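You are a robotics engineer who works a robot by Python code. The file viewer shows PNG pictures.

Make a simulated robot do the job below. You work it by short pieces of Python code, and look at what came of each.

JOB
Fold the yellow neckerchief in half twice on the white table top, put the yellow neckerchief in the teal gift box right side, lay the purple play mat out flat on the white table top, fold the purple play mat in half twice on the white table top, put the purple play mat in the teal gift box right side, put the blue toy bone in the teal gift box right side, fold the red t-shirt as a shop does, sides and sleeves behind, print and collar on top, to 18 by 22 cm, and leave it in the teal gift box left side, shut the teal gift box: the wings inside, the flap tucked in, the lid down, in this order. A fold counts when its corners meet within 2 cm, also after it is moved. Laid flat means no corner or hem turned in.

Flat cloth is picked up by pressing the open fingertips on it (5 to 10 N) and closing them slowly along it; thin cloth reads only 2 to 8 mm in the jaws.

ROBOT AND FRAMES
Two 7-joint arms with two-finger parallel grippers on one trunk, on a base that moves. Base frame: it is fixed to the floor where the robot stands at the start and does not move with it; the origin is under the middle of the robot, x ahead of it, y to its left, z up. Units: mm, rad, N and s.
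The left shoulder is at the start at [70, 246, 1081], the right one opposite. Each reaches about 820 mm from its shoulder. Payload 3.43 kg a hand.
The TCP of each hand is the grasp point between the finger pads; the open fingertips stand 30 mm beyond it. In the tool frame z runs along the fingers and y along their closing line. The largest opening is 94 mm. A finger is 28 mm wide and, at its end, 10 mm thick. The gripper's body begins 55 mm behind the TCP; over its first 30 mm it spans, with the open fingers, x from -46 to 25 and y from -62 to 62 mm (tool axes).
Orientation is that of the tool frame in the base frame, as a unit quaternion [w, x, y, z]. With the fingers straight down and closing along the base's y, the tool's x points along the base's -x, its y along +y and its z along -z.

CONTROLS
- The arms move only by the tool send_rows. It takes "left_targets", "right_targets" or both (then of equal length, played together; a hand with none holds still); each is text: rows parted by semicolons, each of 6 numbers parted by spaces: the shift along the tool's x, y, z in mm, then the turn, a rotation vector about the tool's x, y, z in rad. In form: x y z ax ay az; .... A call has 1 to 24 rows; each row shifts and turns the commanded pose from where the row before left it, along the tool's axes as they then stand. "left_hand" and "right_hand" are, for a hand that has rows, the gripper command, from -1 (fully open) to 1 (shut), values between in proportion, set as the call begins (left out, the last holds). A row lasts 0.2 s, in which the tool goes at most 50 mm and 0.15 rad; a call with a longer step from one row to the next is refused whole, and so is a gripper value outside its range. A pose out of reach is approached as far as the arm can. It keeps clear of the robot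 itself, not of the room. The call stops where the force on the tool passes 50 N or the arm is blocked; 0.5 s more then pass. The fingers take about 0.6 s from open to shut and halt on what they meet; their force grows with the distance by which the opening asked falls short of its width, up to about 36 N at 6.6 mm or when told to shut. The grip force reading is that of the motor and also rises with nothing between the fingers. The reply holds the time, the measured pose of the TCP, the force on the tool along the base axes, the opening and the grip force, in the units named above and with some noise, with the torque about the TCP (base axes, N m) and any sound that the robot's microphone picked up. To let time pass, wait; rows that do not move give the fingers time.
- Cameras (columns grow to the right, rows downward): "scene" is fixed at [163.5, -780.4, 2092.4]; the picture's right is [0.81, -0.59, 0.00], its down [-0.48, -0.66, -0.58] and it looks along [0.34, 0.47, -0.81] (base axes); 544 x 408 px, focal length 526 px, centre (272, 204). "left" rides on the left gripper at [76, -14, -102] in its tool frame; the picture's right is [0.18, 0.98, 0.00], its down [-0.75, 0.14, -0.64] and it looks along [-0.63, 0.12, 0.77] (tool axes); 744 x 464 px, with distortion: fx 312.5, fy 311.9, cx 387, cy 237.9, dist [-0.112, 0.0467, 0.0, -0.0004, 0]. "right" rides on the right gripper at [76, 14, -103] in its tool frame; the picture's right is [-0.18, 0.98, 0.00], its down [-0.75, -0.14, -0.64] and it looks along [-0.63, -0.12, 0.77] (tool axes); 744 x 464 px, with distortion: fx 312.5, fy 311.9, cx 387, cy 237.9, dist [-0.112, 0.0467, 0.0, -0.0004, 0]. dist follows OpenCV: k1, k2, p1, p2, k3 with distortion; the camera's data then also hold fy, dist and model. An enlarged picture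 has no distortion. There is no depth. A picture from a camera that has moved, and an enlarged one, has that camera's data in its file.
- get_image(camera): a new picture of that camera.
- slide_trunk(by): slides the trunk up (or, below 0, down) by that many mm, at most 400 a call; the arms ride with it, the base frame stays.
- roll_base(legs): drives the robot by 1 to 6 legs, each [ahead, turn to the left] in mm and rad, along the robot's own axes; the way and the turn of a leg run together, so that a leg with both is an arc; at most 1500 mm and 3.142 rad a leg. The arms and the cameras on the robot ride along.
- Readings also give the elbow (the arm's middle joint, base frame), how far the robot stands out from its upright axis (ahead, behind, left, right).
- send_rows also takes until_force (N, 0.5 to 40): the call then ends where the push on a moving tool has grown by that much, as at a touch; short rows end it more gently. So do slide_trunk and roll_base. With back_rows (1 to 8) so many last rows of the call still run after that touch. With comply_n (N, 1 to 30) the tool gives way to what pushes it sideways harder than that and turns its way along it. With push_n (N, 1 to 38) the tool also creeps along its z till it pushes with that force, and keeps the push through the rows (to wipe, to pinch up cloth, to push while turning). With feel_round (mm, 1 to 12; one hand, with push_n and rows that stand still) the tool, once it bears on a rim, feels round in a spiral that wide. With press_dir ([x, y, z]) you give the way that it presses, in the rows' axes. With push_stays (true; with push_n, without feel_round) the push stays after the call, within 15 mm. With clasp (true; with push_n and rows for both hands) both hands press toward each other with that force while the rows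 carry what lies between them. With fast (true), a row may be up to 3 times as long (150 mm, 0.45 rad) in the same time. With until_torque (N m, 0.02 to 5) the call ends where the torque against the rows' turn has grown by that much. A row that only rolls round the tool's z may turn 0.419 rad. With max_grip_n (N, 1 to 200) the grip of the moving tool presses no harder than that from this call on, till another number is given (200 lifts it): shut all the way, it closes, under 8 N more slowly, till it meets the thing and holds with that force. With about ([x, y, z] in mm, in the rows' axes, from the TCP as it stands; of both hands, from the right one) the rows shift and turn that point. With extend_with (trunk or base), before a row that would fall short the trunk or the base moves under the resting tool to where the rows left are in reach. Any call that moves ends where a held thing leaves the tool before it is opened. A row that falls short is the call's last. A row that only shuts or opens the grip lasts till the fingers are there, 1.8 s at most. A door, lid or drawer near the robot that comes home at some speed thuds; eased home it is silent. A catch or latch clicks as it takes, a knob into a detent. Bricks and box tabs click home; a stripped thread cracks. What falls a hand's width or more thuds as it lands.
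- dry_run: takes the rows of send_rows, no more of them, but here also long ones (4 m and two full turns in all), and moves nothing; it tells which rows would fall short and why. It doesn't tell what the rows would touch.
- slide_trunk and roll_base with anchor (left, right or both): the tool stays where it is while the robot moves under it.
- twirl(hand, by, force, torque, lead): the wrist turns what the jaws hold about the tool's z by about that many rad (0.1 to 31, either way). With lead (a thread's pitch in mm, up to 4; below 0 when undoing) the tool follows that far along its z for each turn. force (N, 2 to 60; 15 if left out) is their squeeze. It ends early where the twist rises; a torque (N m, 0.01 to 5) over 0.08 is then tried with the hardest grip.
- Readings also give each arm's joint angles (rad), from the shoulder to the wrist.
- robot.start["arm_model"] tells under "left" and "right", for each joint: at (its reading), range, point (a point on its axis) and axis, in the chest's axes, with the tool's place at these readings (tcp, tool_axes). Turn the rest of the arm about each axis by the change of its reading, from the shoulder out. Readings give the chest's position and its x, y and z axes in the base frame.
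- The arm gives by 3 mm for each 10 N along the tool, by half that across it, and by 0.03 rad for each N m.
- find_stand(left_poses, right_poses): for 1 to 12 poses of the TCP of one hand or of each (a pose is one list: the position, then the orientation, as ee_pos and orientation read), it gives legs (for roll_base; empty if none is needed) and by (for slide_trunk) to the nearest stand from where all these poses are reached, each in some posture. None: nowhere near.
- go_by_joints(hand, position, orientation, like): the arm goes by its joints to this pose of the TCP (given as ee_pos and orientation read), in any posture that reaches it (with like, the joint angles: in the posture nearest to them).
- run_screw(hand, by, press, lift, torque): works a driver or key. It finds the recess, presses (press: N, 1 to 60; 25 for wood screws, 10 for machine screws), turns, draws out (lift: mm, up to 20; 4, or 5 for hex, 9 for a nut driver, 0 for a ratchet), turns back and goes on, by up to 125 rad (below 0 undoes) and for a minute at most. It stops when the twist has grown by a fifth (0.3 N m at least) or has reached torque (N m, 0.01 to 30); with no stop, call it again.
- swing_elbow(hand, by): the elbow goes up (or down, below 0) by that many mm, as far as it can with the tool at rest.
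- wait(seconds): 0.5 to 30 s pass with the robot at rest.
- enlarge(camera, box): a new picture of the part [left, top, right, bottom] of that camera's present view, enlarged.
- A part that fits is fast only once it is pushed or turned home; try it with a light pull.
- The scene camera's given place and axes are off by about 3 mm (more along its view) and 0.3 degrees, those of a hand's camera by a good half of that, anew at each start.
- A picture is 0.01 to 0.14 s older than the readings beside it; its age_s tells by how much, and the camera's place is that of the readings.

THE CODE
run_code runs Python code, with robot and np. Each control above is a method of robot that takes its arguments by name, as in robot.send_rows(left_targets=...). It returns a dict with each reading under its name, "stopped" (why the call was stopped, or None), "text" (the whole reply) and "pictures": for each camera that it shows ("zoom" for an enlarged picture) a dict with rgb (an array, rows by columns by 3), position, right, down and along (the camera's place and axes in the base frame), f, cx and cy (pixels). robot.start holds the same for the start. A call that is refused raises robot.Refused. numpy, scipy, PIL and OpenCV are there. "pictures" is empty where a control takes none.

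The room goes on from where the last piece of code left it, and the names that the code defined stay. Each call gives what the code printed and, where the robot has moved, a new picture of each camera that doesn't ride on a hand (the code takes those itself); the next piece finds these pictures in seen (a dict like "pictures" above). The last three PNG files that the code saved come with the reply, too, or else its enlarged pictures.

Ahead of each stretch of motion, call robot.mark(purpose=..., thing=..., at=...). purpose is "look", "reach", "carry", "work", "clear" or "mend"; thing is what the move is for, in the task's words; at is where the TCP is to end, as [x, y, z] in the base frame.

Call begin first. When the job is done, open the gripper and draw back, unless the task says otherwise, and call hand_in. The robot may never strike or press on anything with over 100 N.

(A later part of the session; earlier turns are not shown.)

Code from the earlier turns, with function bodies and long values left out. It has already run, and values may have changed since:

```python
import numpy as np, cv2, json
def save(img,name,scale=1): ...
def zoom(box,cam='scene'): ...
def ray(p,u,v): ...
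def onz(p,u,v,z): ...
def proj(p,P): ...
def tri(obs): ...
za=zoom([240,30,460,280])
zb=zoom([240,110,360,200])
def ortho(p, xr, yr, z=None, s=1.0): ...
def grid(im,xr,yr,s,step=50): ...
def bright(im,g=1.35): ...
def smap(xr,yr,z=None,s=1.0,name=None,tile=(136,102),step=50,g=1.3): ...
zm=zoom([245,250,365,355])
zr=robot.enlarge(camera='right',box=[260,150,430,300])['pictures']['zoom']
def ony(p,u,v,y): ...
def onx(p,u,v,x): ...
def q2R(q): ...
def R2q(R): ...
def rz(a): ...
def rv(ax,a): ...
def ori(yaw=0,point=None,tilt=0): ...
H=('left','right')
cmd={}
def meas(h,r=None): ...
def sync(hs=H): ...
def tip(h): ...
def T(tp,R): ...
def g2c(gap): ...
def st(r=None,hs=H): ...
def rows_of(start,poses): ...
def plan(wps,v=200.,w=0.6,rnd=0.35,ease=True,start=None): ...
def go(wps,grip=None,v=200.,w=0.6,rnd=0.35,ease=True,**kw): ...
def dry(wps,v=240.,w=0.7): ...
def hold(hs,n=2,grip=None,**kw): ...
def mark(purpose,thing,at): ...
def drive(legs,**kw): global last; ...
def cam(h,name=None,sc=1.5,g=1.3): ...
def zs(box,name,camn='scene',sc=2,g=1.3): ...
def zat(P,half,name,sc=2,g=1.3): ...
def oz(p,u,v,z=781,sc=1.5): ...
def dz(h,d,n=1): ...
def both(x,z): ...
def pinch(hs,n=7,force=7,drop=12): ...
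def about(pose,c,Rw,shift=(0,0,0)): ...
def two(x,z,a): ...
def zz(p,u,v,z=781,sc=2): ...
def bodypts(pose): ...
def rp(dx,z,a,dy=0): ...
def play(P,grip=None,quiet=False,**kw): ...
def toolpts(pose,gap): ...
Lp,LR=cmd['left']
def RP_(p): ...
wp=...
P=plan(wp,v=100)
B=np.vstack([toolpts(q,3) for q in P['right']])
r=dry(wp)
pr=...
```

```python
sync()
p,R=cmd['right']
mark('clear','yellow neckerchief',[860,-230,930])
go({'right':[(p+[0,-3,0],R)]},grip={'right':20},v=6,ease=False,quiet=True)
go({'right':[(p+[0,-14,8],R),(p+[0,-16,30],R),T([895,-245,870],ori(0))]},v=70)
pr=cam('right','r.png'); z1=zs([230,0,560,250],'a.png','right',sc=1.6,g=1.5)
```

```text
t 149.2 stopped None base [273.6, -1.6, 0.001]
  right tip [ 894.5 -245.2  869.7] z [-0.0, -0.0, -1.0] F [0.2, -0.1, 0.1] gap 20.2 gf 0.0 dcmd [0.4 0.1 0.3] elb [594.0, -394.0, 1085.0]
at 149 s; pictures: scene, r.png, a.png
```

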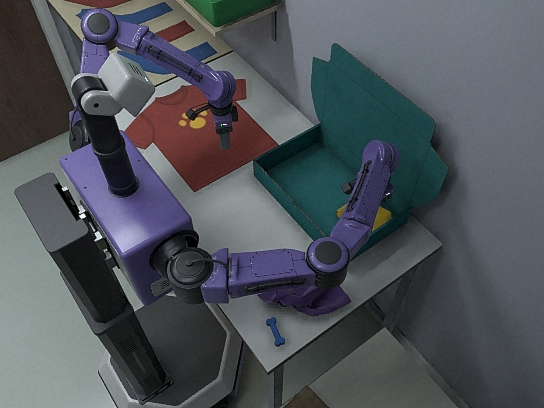

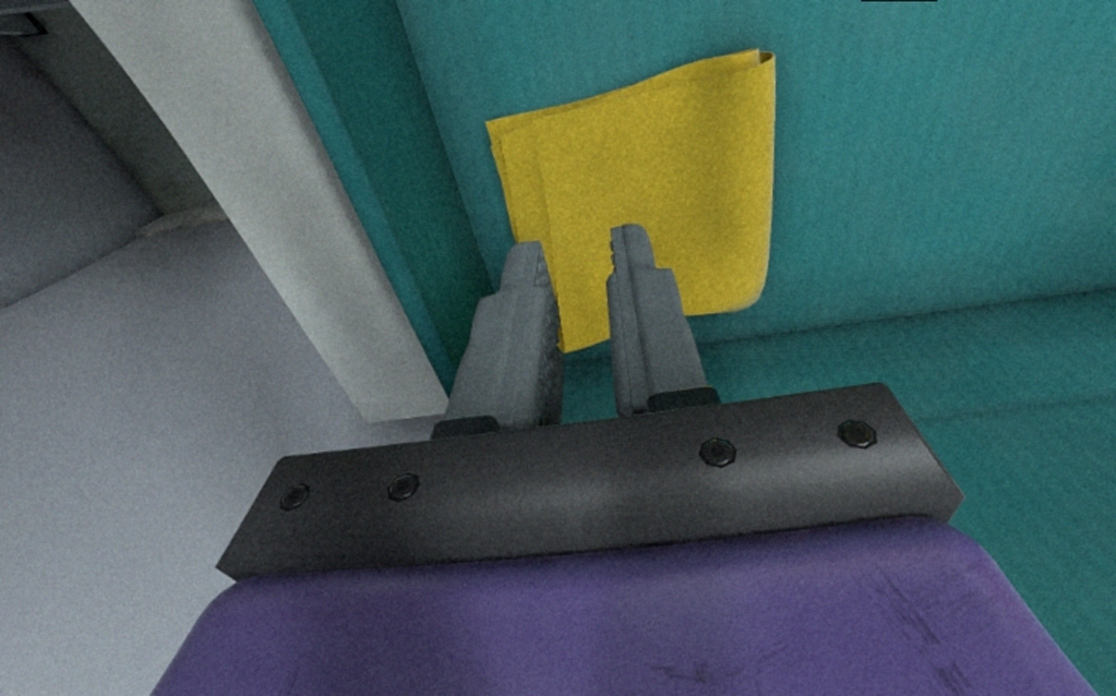

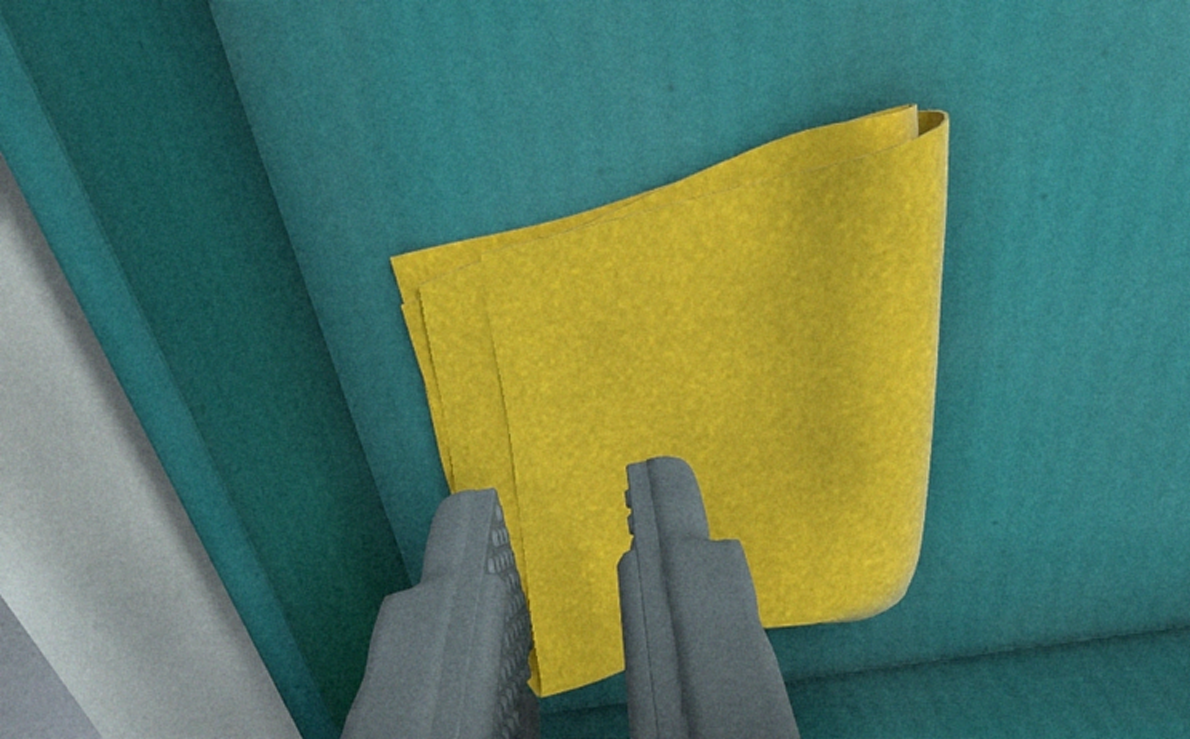

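```python
z2=zs([310,60,400,116],'b.png','right',sc=1.6,g=1.5)
im=z2['rgb'].astype(np.float32); g=im[...,0]+im[...,1]
g=cv2.GaussianBlur(g,(0,0),1.5)-cv2.GaussianBlur(g,(0,0),12)
save(np.dstack([np.clip(128+g*8,0,255).astype(np.uint8)]*3),'c.png',1.6)
C=np.array([zz(z1,u,v,786,1.6) for u,v in((391,256),(402,305),(421,291),(483,255))]); print(C)
print(np.linalg.norm(C[:,None]-C[None],axis=-1))
print([zz(z1,u,v,788,1.6) for u,v in((948,112),(900,600),(540,696))])
```

```text
[[ 858.1 -280.7  786. ]
 [ 868.7 -281.5  786. ]
 [ 866.6 -276.1  786. ]
 [ 861.8 -259.9  786. ]]
[[ 0.  10.6  9.6 21.1]
 [10.6  0.   5.7 22.6]
 [ 9.6  5.7  0.  16.9]
 [21.1 22.6 16.9  0. ]]
[array([ 852.9, -158.7,  788. ]), array([ 973.4, -161.6,  788. ]), array([ 990. , -273.4,  788. ])]
at 149 s; pictures: b.png, c.png
```

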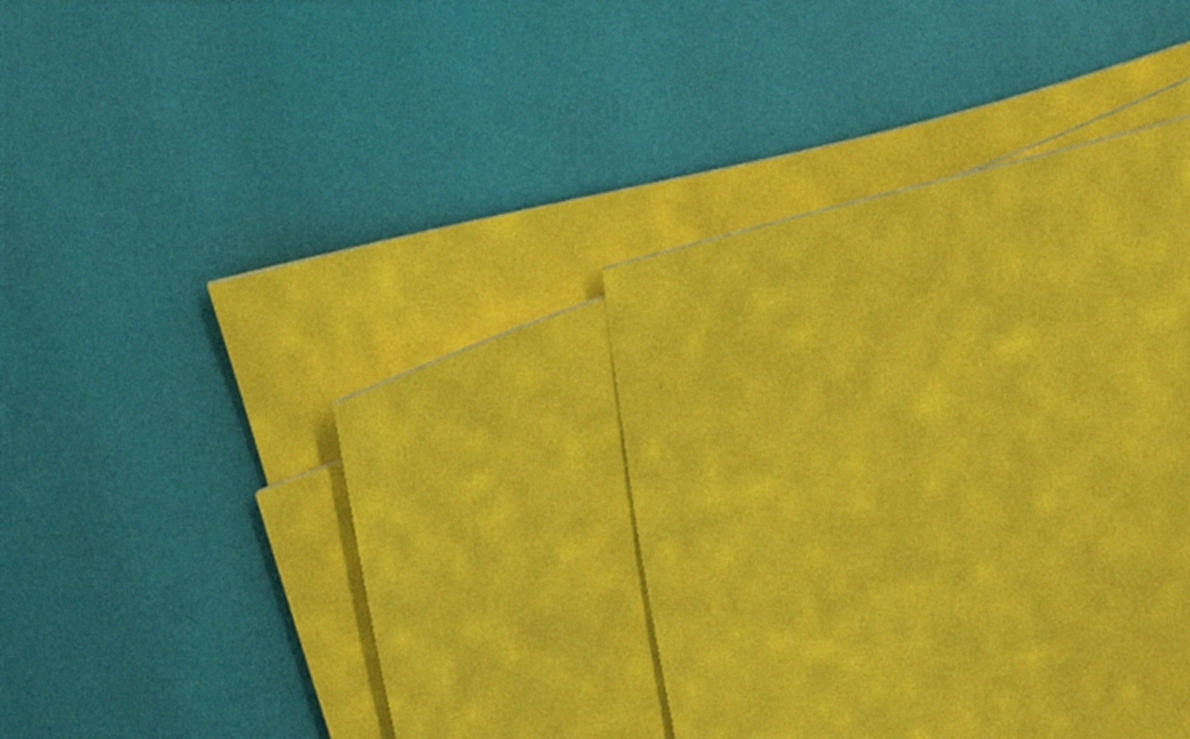

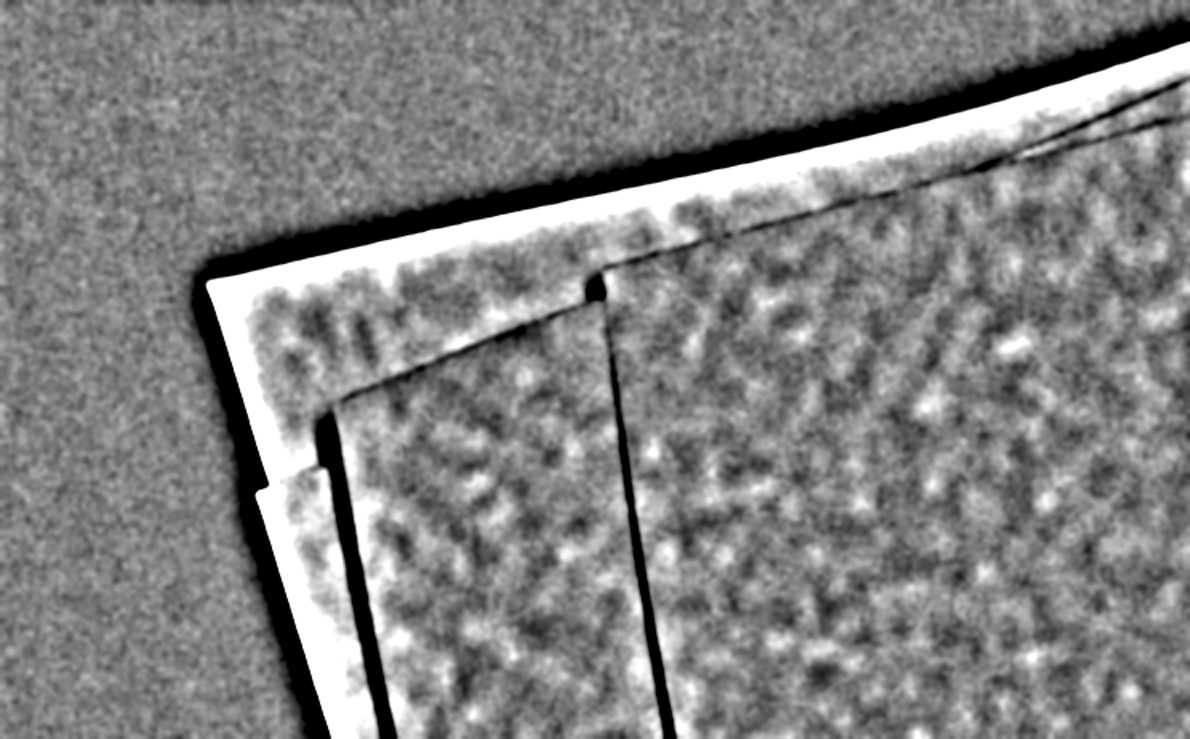

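```python
print([zz(z1,u,v,787,1.6) for u,v in((492,340),(430,360),(415,360))])
RN=ori(0,(0,1),1.0)
mark('mend','yellow neckerchief',[882,-260,816])
go({'right':[T([884,-258,815],RN),T([882,-260,794],RN)]},grip={'right':29},v=100)
play({'right':dz('right',[0,0,-14],5)},until_force=4)
hold(['right'],3,push_n=8,quiet=True)
hold(['right'],4,grip={'right':16},push_n=8)
z1=zs([260,40,520,210],'a.png','right',sc=1.6,g=1.6)
```

```text
[array([ 880.1, -262.3,  787. ]), array([ 881.9, -278.3,  787. ]), array([ 881.2, -282. ,  787. ])]
t 150.6 stopped None base [273.6, -1.6, 0.001]
  right tip [ 881.7 -259.8  793.5] z [-0.0, 0.01, -1.0] F [0.4, -0.1, 0.5] gap 29.0 gf 0.1 dcmd [ 0.3 -0.3  0.5] elb [582.0, -410.0, 1050.0]
t 152.3 stopped stopped in row 5 (right hand): the force on the tool changed by as much as was asked; the commanded pose now lies on the row's line, as far along as the tool got base [273.6, -1.6, 0.001]
  right tip [ 881.7 -260.1  786.5] z [-0.0, 0.01, -1.0] F [0.3, -0.1, 1.2] gap 29.0 gf 0.1 dcmd [0. 0. 0.] elb [583.0, -409.0, 1049.0]
t 154.2 stopped None base [273.6, -1.6, 0.001]
  right tip [ 882.2 -259.6  785.9] z [0.0, 0.02, -1.0] F [-0.8, 0.2, 8.0] gap 14.4 gf 3.4 dcmd [0. 0. 0.] elb [583.0, -409.0, 1048.0]
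at 154 s; pictures: scene, a.png
```

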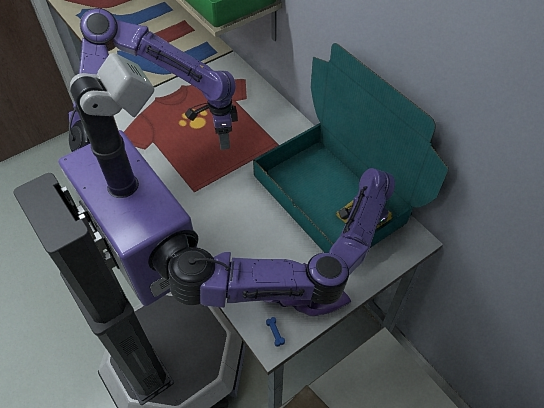

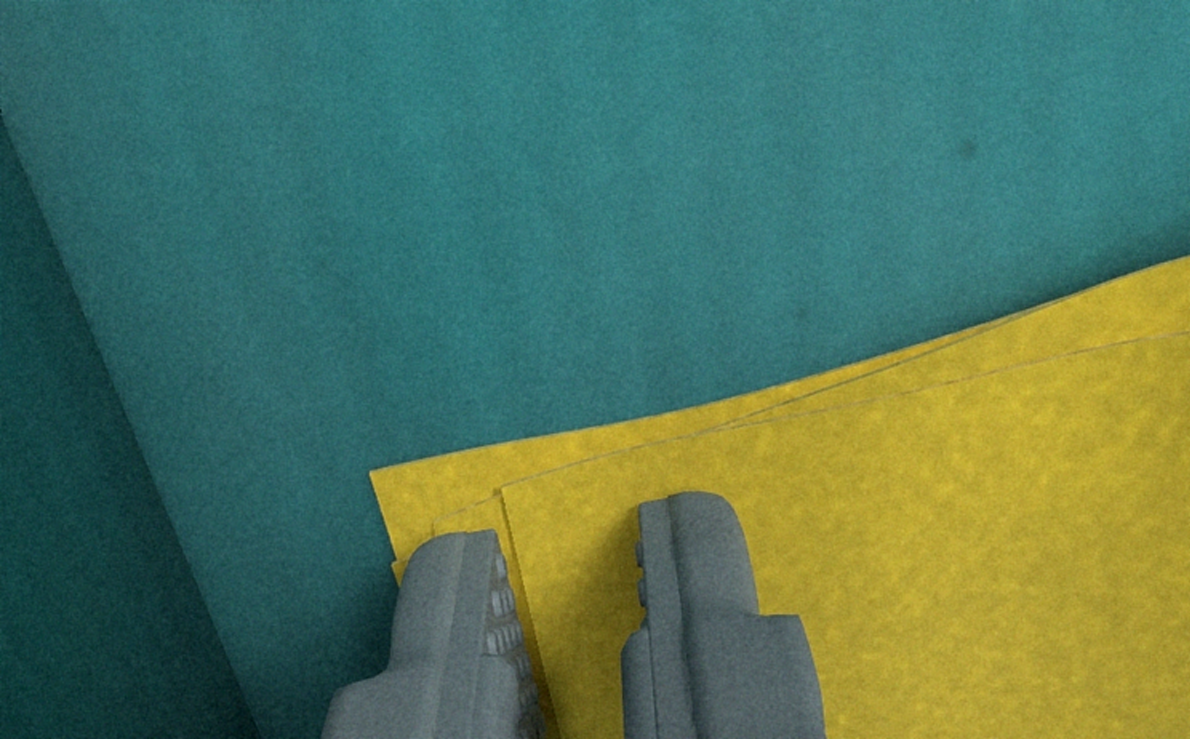

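```python
p,R=cmd['right']
mark('clear','yellow neckerchief',[890,-250,900])
go({'right':[(p+[0,0,25],R),T([895,-245,872],ori(0))]},v=100)
sync()
z2=zs([310,60,400,116],'b.png','right',sc=1.6,g=1.5)
```

```text
t 155.9 stopped None base [273.6, -1.6, 0.001]
  right tip [ 895.  -245.6  867.7] z [0.0, -0.0, -1.0] F [0.4, 0.5, -0.4] gap 17.3 gf 0.1 dcmd [0.  0.5 4.3] elb [594.0, -394.0, 1085.0]
at 156 s; pictures: scene, b.png
```

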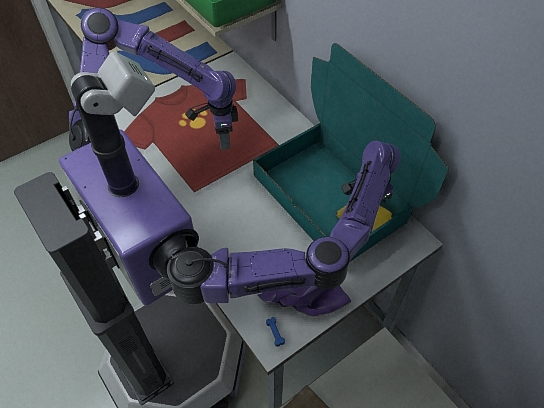

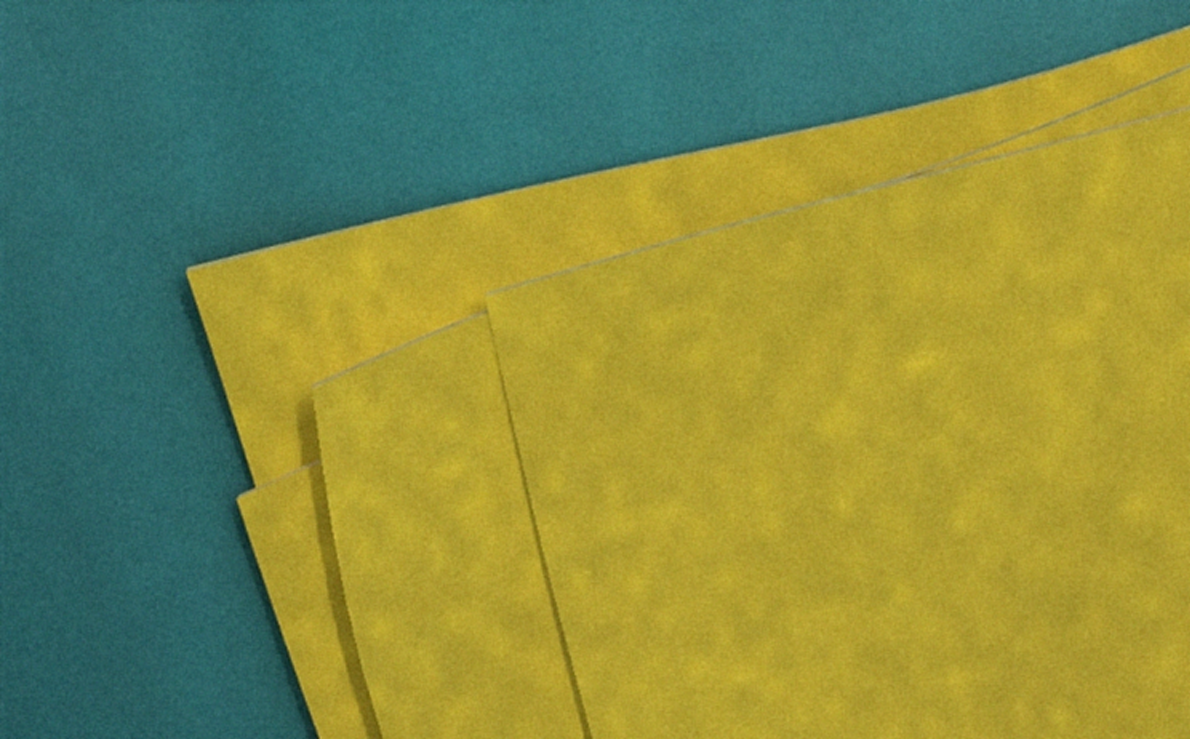

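```python
C=np.array([zz(z2,u,v,786,1.6) for u,v in((187,269),(238,497),(315,386),(487,295))]); print(C); print(np.linalg.norm(C[:,None]-C[None],axis=-1).max())
mark('mend','yellow neckerchief',[880,-260,816])
go({'right':[T([882,-259,815],RN),T([880,-260.5,791],RN)]},grip={'right':35},v=120,quiet=True)
play({'right':dz('right',[0,0,-10],4)},until_force=4,quiet=True)
hold(['right'],3,push_n=9,quiet=True)
hold(['right'],4,grip={'right':15},push_n=9)
z1=zs([260,40,520,210],'a.png','right',sc=1.6,g=1.6)
p,R=cmd['right']
mark('clear','yellow neckerchief',[890,-250,900])
go({'right':[(p+[0,0,25],R),T([895,-245,876],ori(0))]},v=100)
sync()
z2=zs([310,60,400,116],'b.png','right',sc=1.6,g=1.5)
```

```text
[[ 857.9 -281.6  786. ]
 [ 869.  -282.5  786. ]
 [ 864.5 -276.8  786. ]
 [ 861.9 -266.7  786. ]]
17.32043632444219
t 161.0 stopped stopped in row 1 (right hand): the held thing left the tool; the commanded pose is now the measured one base [273.6, -1.6, 0.001]
  right tip [ 881.4 -261.2  786.2] z [0.0, 0.02, -1.0] F [-0.5, -0.5, 3.9] gap 13.9 gf 4.0 dcmd [0. 0. 0.] elb [582.0, -410.0, 1053.0]
!! [] stopped in row 1 (right hand): the held thing left the tool; the commanded pose is now the measured one ['chest axes: [[1.0, 0.0014, 0.0002], [-0.0014, 1.0, -0.0001], [-0.0002, 0.0001, 1.0]]', 'stopped in row 1 (right hand): the held thing left the tool; the commanded pose is now the measured one']
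>> ['stopped in row 1 (right hand): the held thing left the tool; the commanded pose is now the measured one']
t 162.9 stopped None base [273.6, -1.6, 0.001]
  right tip [ 895.1 -244.8  874.5] z [-0.0, 0.0, -1.0] F [0.1, 0.3, -0.5] gap 13.4 gf 2.8 dcmd [-0.2 -0.1  1.5] elb [594.0, -394.0, 1093.0]
at 163 s; pictures: scene, a.png, b.png
```

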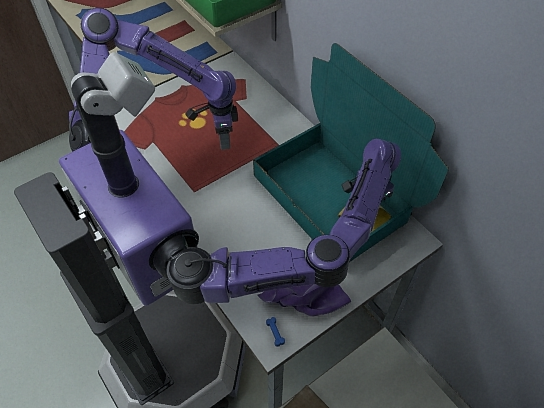

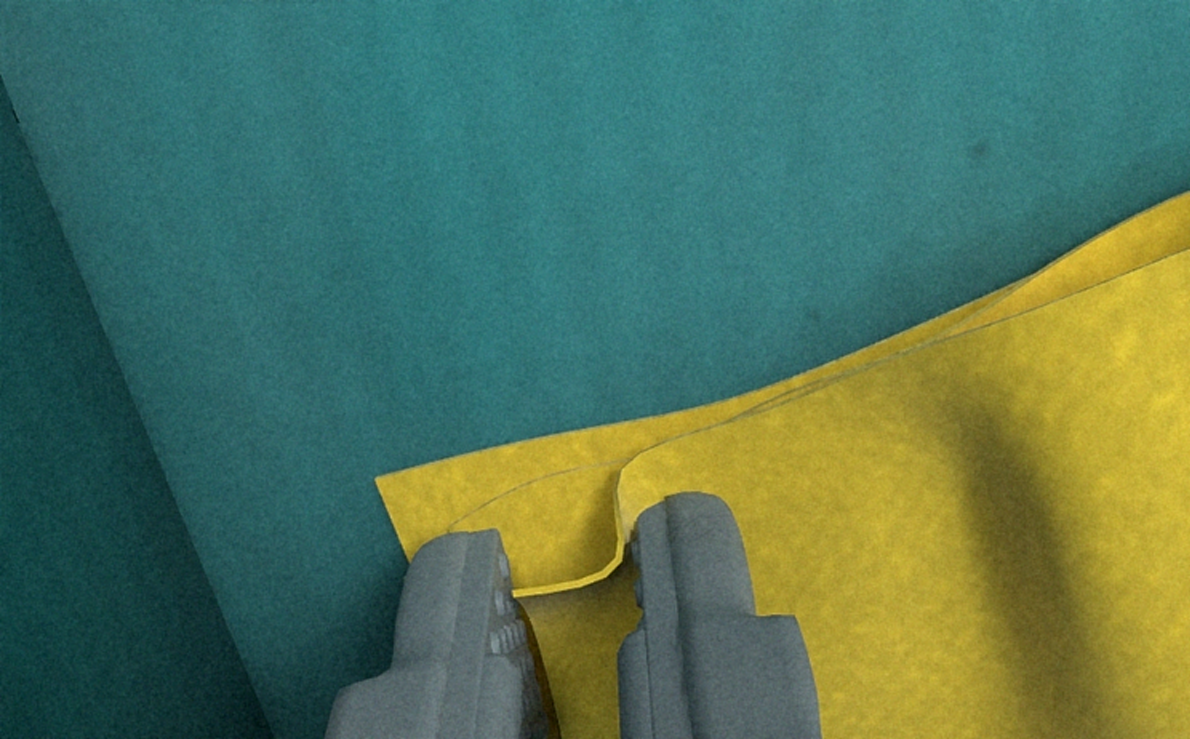

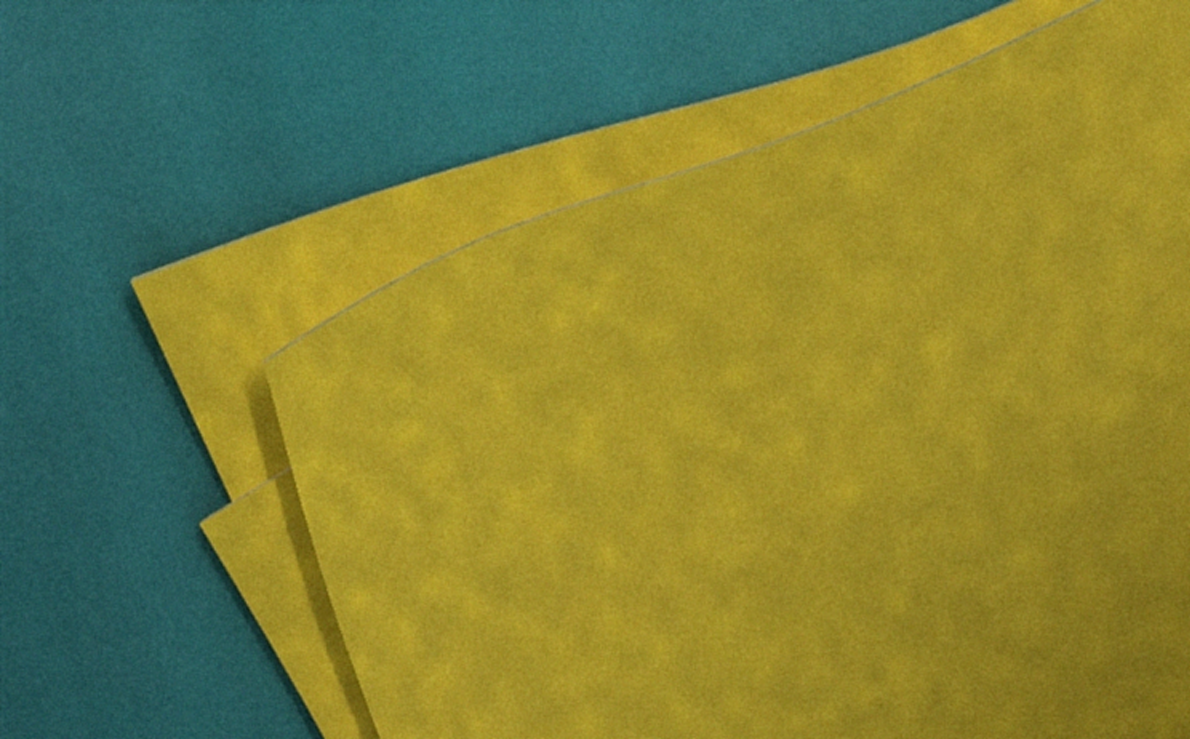

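```python
C=np.array([zz(z2,u,v,786,1.6) for u,v in((131,280),(199,526),(264,362))]); print(C); print(np.linalg.norm(C[:,None]-C[None],axis=-1).max())
wp={'right':[T([840,-270,900],ori(15)),T([690,-390,870],ori(80))],'left':[T([690,50,900],ori(-45)),T([660,-190,860],ori(-70,(0.3,-1),15))]}
r=dry(wp)
if 'every row' in r['text']:
    mark('reach','purple play mat',[690,-390,900])
    go(wp,grip={'right':44,'left':40},v=200,w=0.65)
    pr=cam('right','r.png'); pl=cam('left','l.png')
```

```text
[[ 858.7 -284.7  786. ]
 [ 871.2 -285.1  786. ]
 [ 863.9 -278.9  786. ]]
12.574687995516973
every row is in reach
t 166.3 stopped None base [273.6, -1.6, 0.001]
  right tip [ 690.7 -391.1  871. ] z [-0.0, -0.0, -1.0] F [0.6, 0.3, 0.0] gap 44.4 gf 0.1 dcmd [-0.8  1.  -1. ] elb [387.0, -534.0, 1082.0]
  left tip [ 660.5 -190.1  860.3] z [0.08, -0.24, -0.97] F [-0.1, 0.1, 0.5] gap 39.4 gf 0.0 dcmd [-0.4  0.2 -0.3] elb [605.0, 177.0, 1188.0]
at 166 s; pictures: scene, r.png, l.png
```

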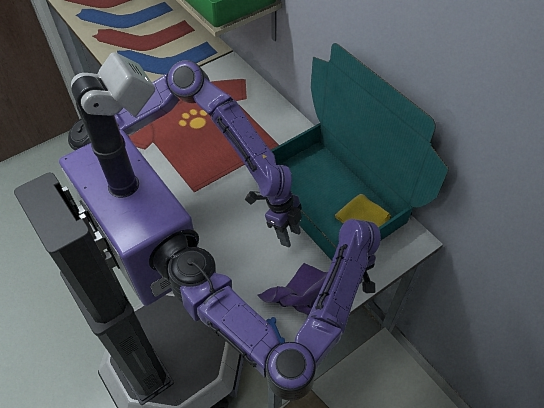

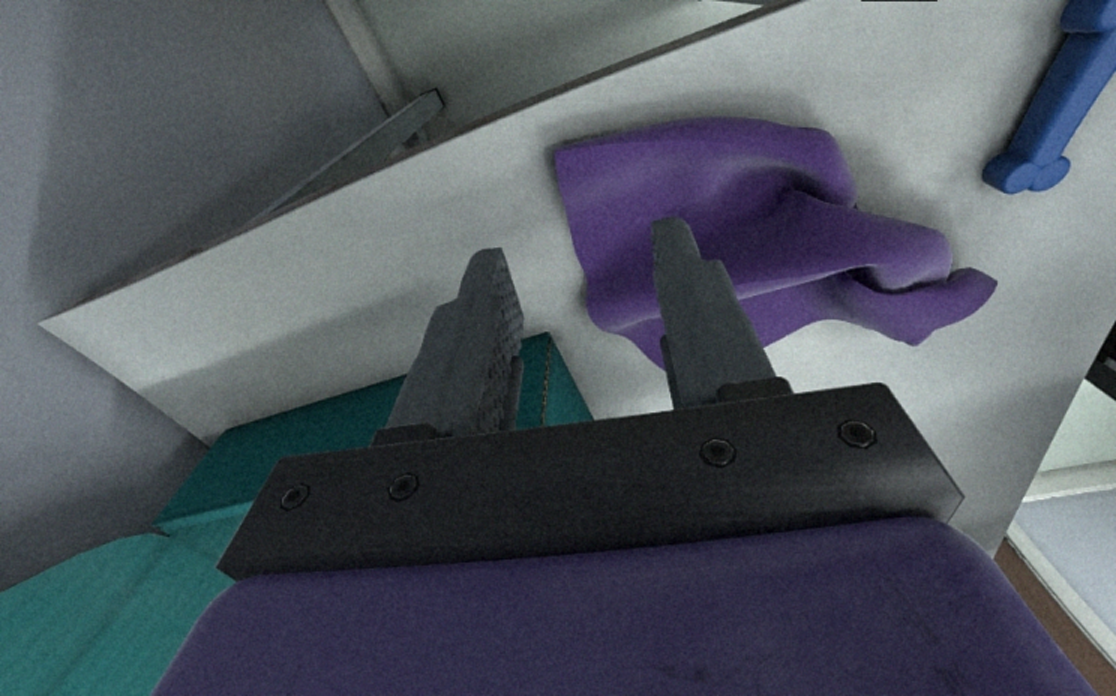

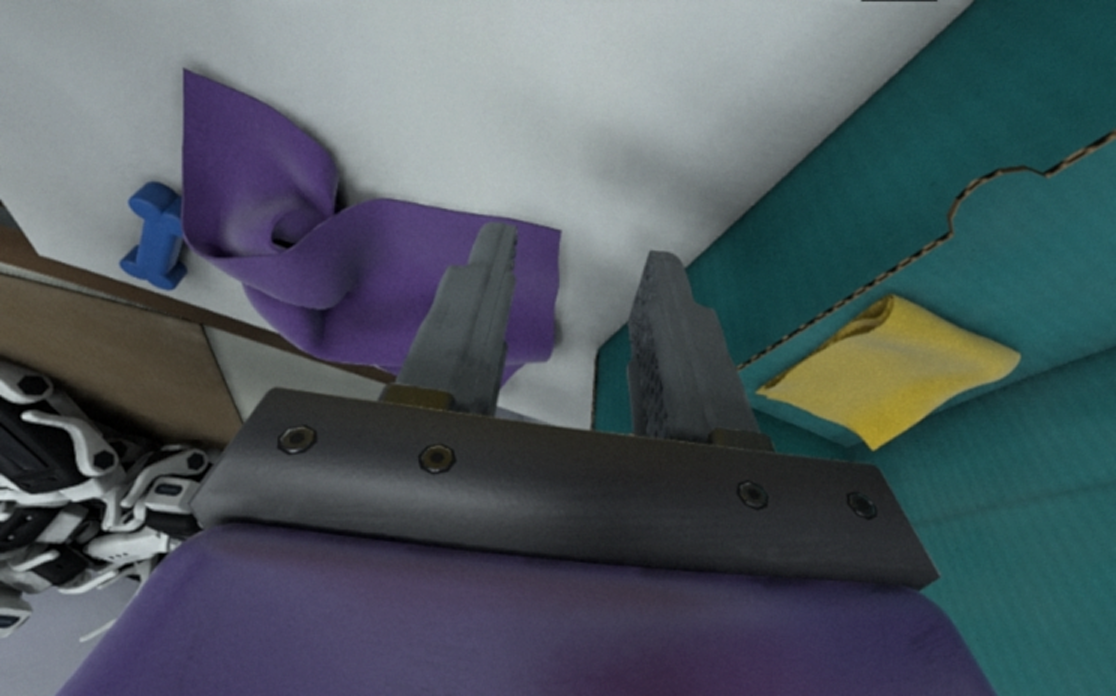

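```python
z1=zs([345,55,685,270],'a.png','right',sc=1.6,g=2.0)
z2=zs([90,30,400,270],'b.png','left',sc=1.6,g=2.0)
z3=zs([350,70,460,140],'c.png','right',sc=1.6,g=2.5)
```

```text
at 166 s; pictures: a.png, b.png, c.png
```

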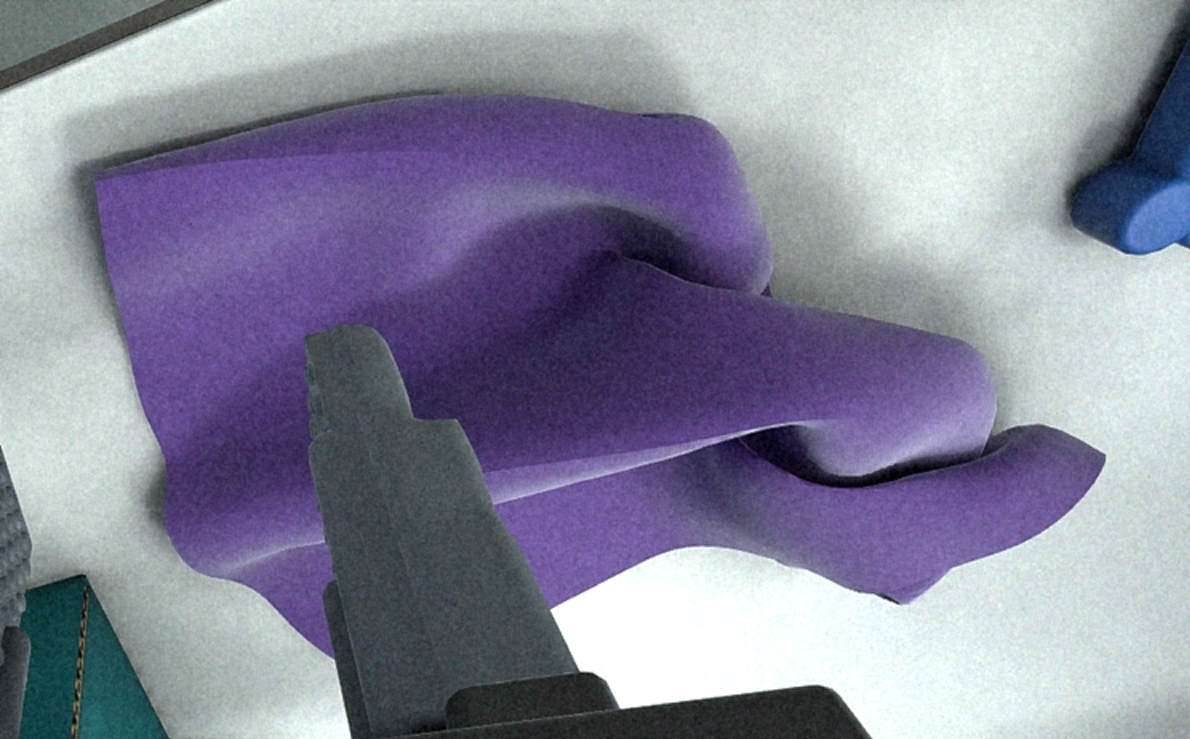

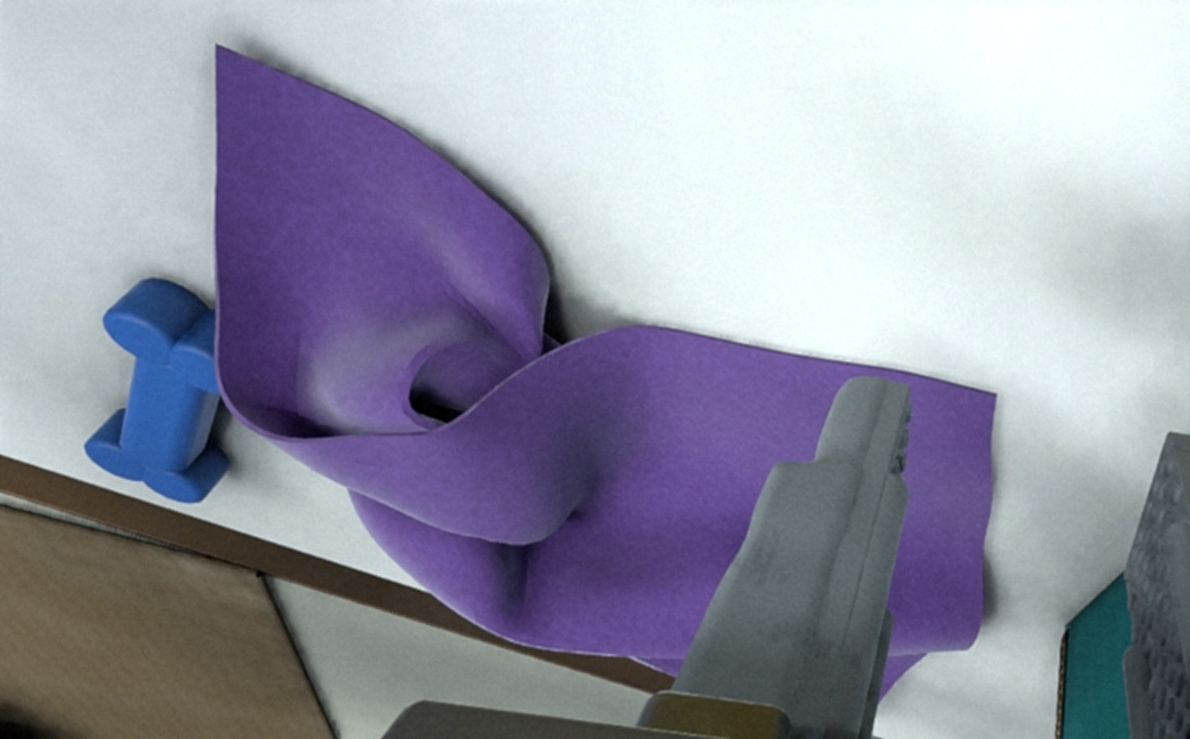

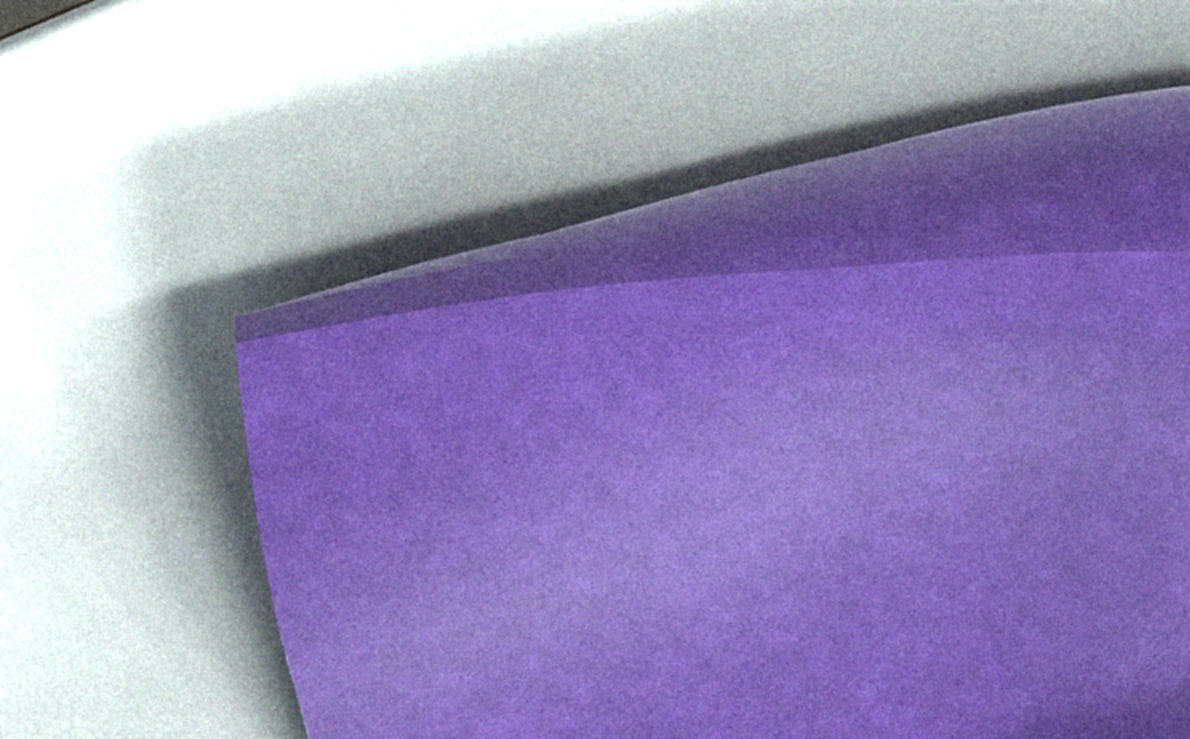

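```python
print('A',tri([(z2,996/1.6,395/1.6),(zm,537/2,99/2),(zr,1094/2,689/2)]))
print('C',tri([(z2,217/1.6,45/1.6),(zm,172/2,349/2),(zr,966/2,196/2)]))
def curve_tri(pa,ptsa,pb,polyb):
    polyb=np.array(polyb,float); out=[]
    dense=np.vstack([np.linspace(polyb[i],polyb[i+1],25) for i in range(len(polyb)-1)])
    for u,v in ptsa:
        best=min((tri([(pa,u,v),(pb,a,b)]) for a,b in dense),key=lambda t:t[1][0]+t[1][1])
        out.append(best)
    return out
pb=np.array([(966,196),(900,212),(830,243),(785,295),(742,360),(752,415),(800,470),(862,510)])/2
for t in curve_tri(z2,np.array([(217,100),(216,160),(216,220),(216,300),(218,370)])/1.6,zr,pb): print(t)
pb=np.array([(966,196),(972,260),(983,330),(975,375),(905,450)])/2
for t in curve_tri(z2,np.array([(300,77),(400,125),(480,188),(540,250)])/1.6,zr,pb): print('o',t)
print([zz(z2,u,v,781.5,1.6) for u,v in((900,373),(800,352),(700,333),(992,470),(985,550))])
```

```text
A (array([ 671.2, -236.7,  781.6]), [0.6, 1.0, 0.5])
C (array([ 504.8, -241.3,  786.1]), [0.4, 0.6, 0.2])
(array([ 504.2, -251.4,  788.5]), [0.1, 0.1])
(array([ 504.4, -263.1,  792.2]), [0.1, 0.1])
(array([ 505.5, -273.7,  797.4]), [0.2, 0.2])
(array([ 510.1, -284.2,  809.2]), [0.1, 0.1])
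(array([ 514.9, -292.2,  820.5]), [0.1, 0.1])
o (array([ 515.9, -242.6,  782.1]), [0.1, 0.1])
o (array([ 532.6, -244.3,  779.8]), [0.1, 0.1])
o (array([ 549.4, -247. ,  783.4]), [0.1, 0.1])
o (array([ 562.3, -256.4,  783. ]), [0.1, 0.1])
[array([ 646.4, -243.9,  781.5]), array([ 622.4, -251.8,  781.5]), array([ 599.3, -260. ,  781.5]), array([ 682.1, -260.6,  781.5]), array([ 696.4, -292.2,  781.5])]
at 166 s; pictures: none, as the robot has not moved
```

```python
RA=ori(197); RCc=ori(-90)
wp={'right':[T([680,-320,865],ori(150)),T([661,-264,830],RA),T([661,-264,792],RA)],
    'left':[T([570,-200,870],ori(-85)),T([514,-257,835],RCc),T([514,-257,795],RCc)]}
P=plan(wp,v=150,w=0.65)
B=np.vstack([toolpts(q,40) for q in P['right']]); m=(B[:,0]>732)&(B[:,1]>-318); print(B[m][:,2].min())
r=dry(wp)
```

```text
912.0
left hand would fall short: row 2, 3 (row 2: joint 2 at its end (1 is at the shoulder); short by 49.0 mm and 0.035 rad; no clear posture reaches the last pose from here; it does with the tool turned by [-0.262, 0.0, 0.0] rad about the base axes; with extend_with the robot looks for a place from which the rows are in reach)
at 166 s; pictures: scene
```

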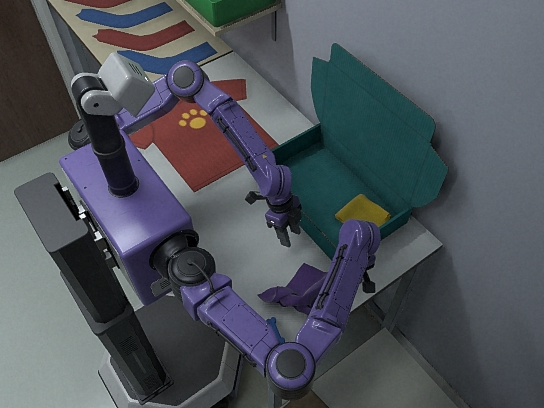

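```python
RCc=ori(-90,(0,-1),20)
wp={'right':[T([680,-320,865],ori(150)),T([661,-264,830],RA),T([661,-264,792],RA)],
    'left':[T([570,-210,870],ori(-85,(0,-1),18)),T([514,-262,835],RCc),T([514,-262,797],RCc)]}
r=dry(wp)
ext={'right':[T([661,-264,781],RA),T([650,-255,880],ori(180)),T([600,-170,1000],ori(125)),T([560,-125,1060],ori(90))],
     'left':[T([514,-262,786],RCc),T([520,-220,880],RCc),T([545,-60,1000],ori(-90,(0,-1),10)),T([560,85,1060],ori(-90))]}
r=dry({h:wp[h]+ext[h] for h in H})
```

```text
every row is in reach
every row is in reach
at 166 s; pictures: scene
```

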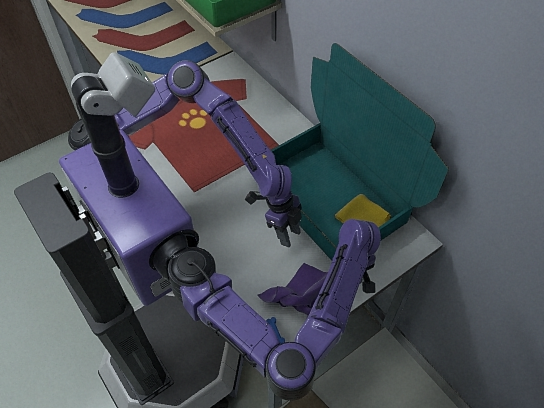

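```python
mark('reach','purple play mat',[661,-264,822])
go(wp,grip={'right':38,'left':32},v=150,w=0.68)
z1=zs([230,40,560,280],'a.png','right',sc=1.6,g=1.8)
z2=zs([230,40,560,280],'b.png','left',sc=1.6,g=1.8)
```

```text
t 170.6 stopped None base [273.6, -1.6, 0.001]
  right tip [ 661.1 -265.7  793. ] z [-0.0, -0.01, -1.0] F [0.4, -0.2, 0.2] gap 38.4 gf 0.0 dcmd [-0.1  1.4 -1. ] elb [445.0, -517.0, 1054.0]
  left tip [ 514.2 -262.2  796.7] z [-0.0, -0.34, -0.94] F [-1.0, 0.1, 0.5] gap 32.4 gf 0.1 dcmd [-0.2  0.3  0.3] elb [596.0, 112.0, 1133.0]
at 171 s; pictures: scene, a.png, b.png
```

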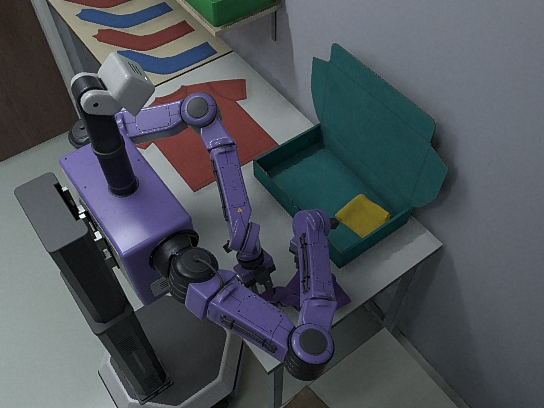

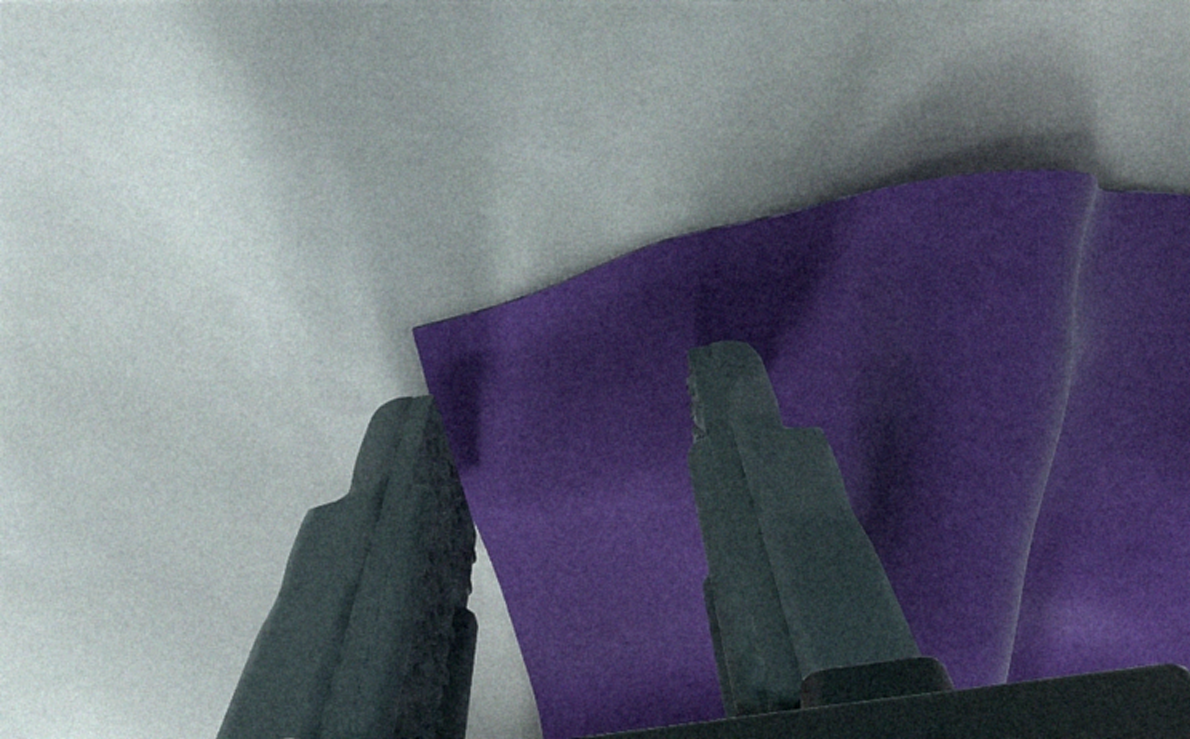

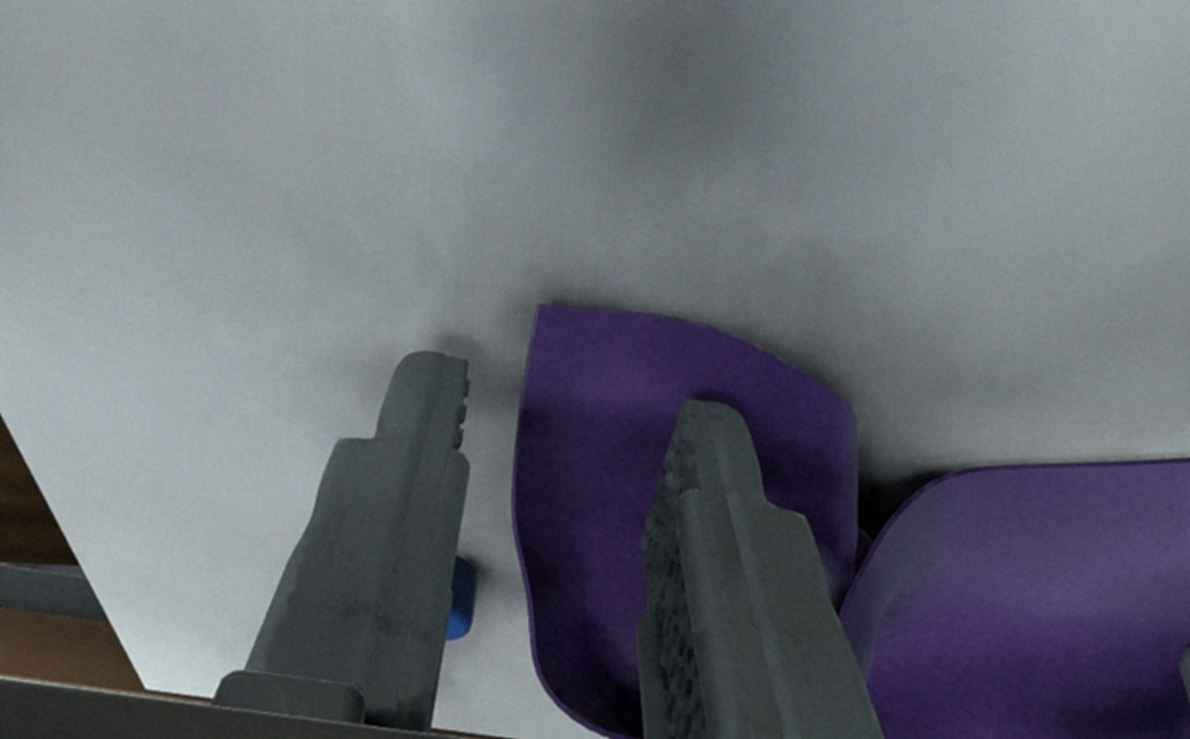

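```python
sync()
mark('work','purple play mat',[661,-265,811])
play({'right':dz('right',[0,0,-15],5),'left':dz('left',[3,0,-14],5)},until_force=4)
hold(H,3,push_n=7,quiet=True)
hold(H,7,grip={'left':0,'right':0},push_n=7,max_grip_n=30)
z1=zs([230,40,560,280],'a.png','right',sc=1.6,g=1.8)
z2=zs([230,40,560,280],'b.png','left',sc=1.6,g=1.8)
```

```text
t 172.3 stopped stopped in row 5 (right hand): the force on the tool changed by as much as was asked; the commanded pose now lies on the row's line, as far along as the tool got base [273.6, -1.6, 0.001]
  right tip [ 661.3 -266.   782. ] z [0.0, -0.01, -1.0] F [0.2, -0.4, 1.4] gap 38.4 gf 0.0 dcmd [0. 0. 0.] elb [446.0, -517.0, 1051.0]
  left tip [ 516.5 -262.4  786.9] z [-0.0, -0.34, -0.94] F [-1.4, -0.9, -0.4] gap 32.4 gf 0.0 dcmd [0. 0. 0.] elb [601.0, 115.0, 1114.0]
t 176.1 stopped None base [273.6, -1.6, 0.001]
  left tip [ 516.1 -263.5  786. ] z [0.01, -0.35, -0.94] F [-0.3, -0.1, 7.1] gap 1.9 gf 30.6 dcmd [0. 0. 0.] elb [600.0, 113.0, 1115.0]
  right tip [ 661.1 -265.   781.7] z [0.0, -0.01, -1.0] F [-1.0, 0.2, 7.0] gap 2.2 gf 36.6 dcmd [0. 0. 0.] elb [446.0, -517.0, 1051.0]
at 176 s; pictures: scene, a.png, b.png
```

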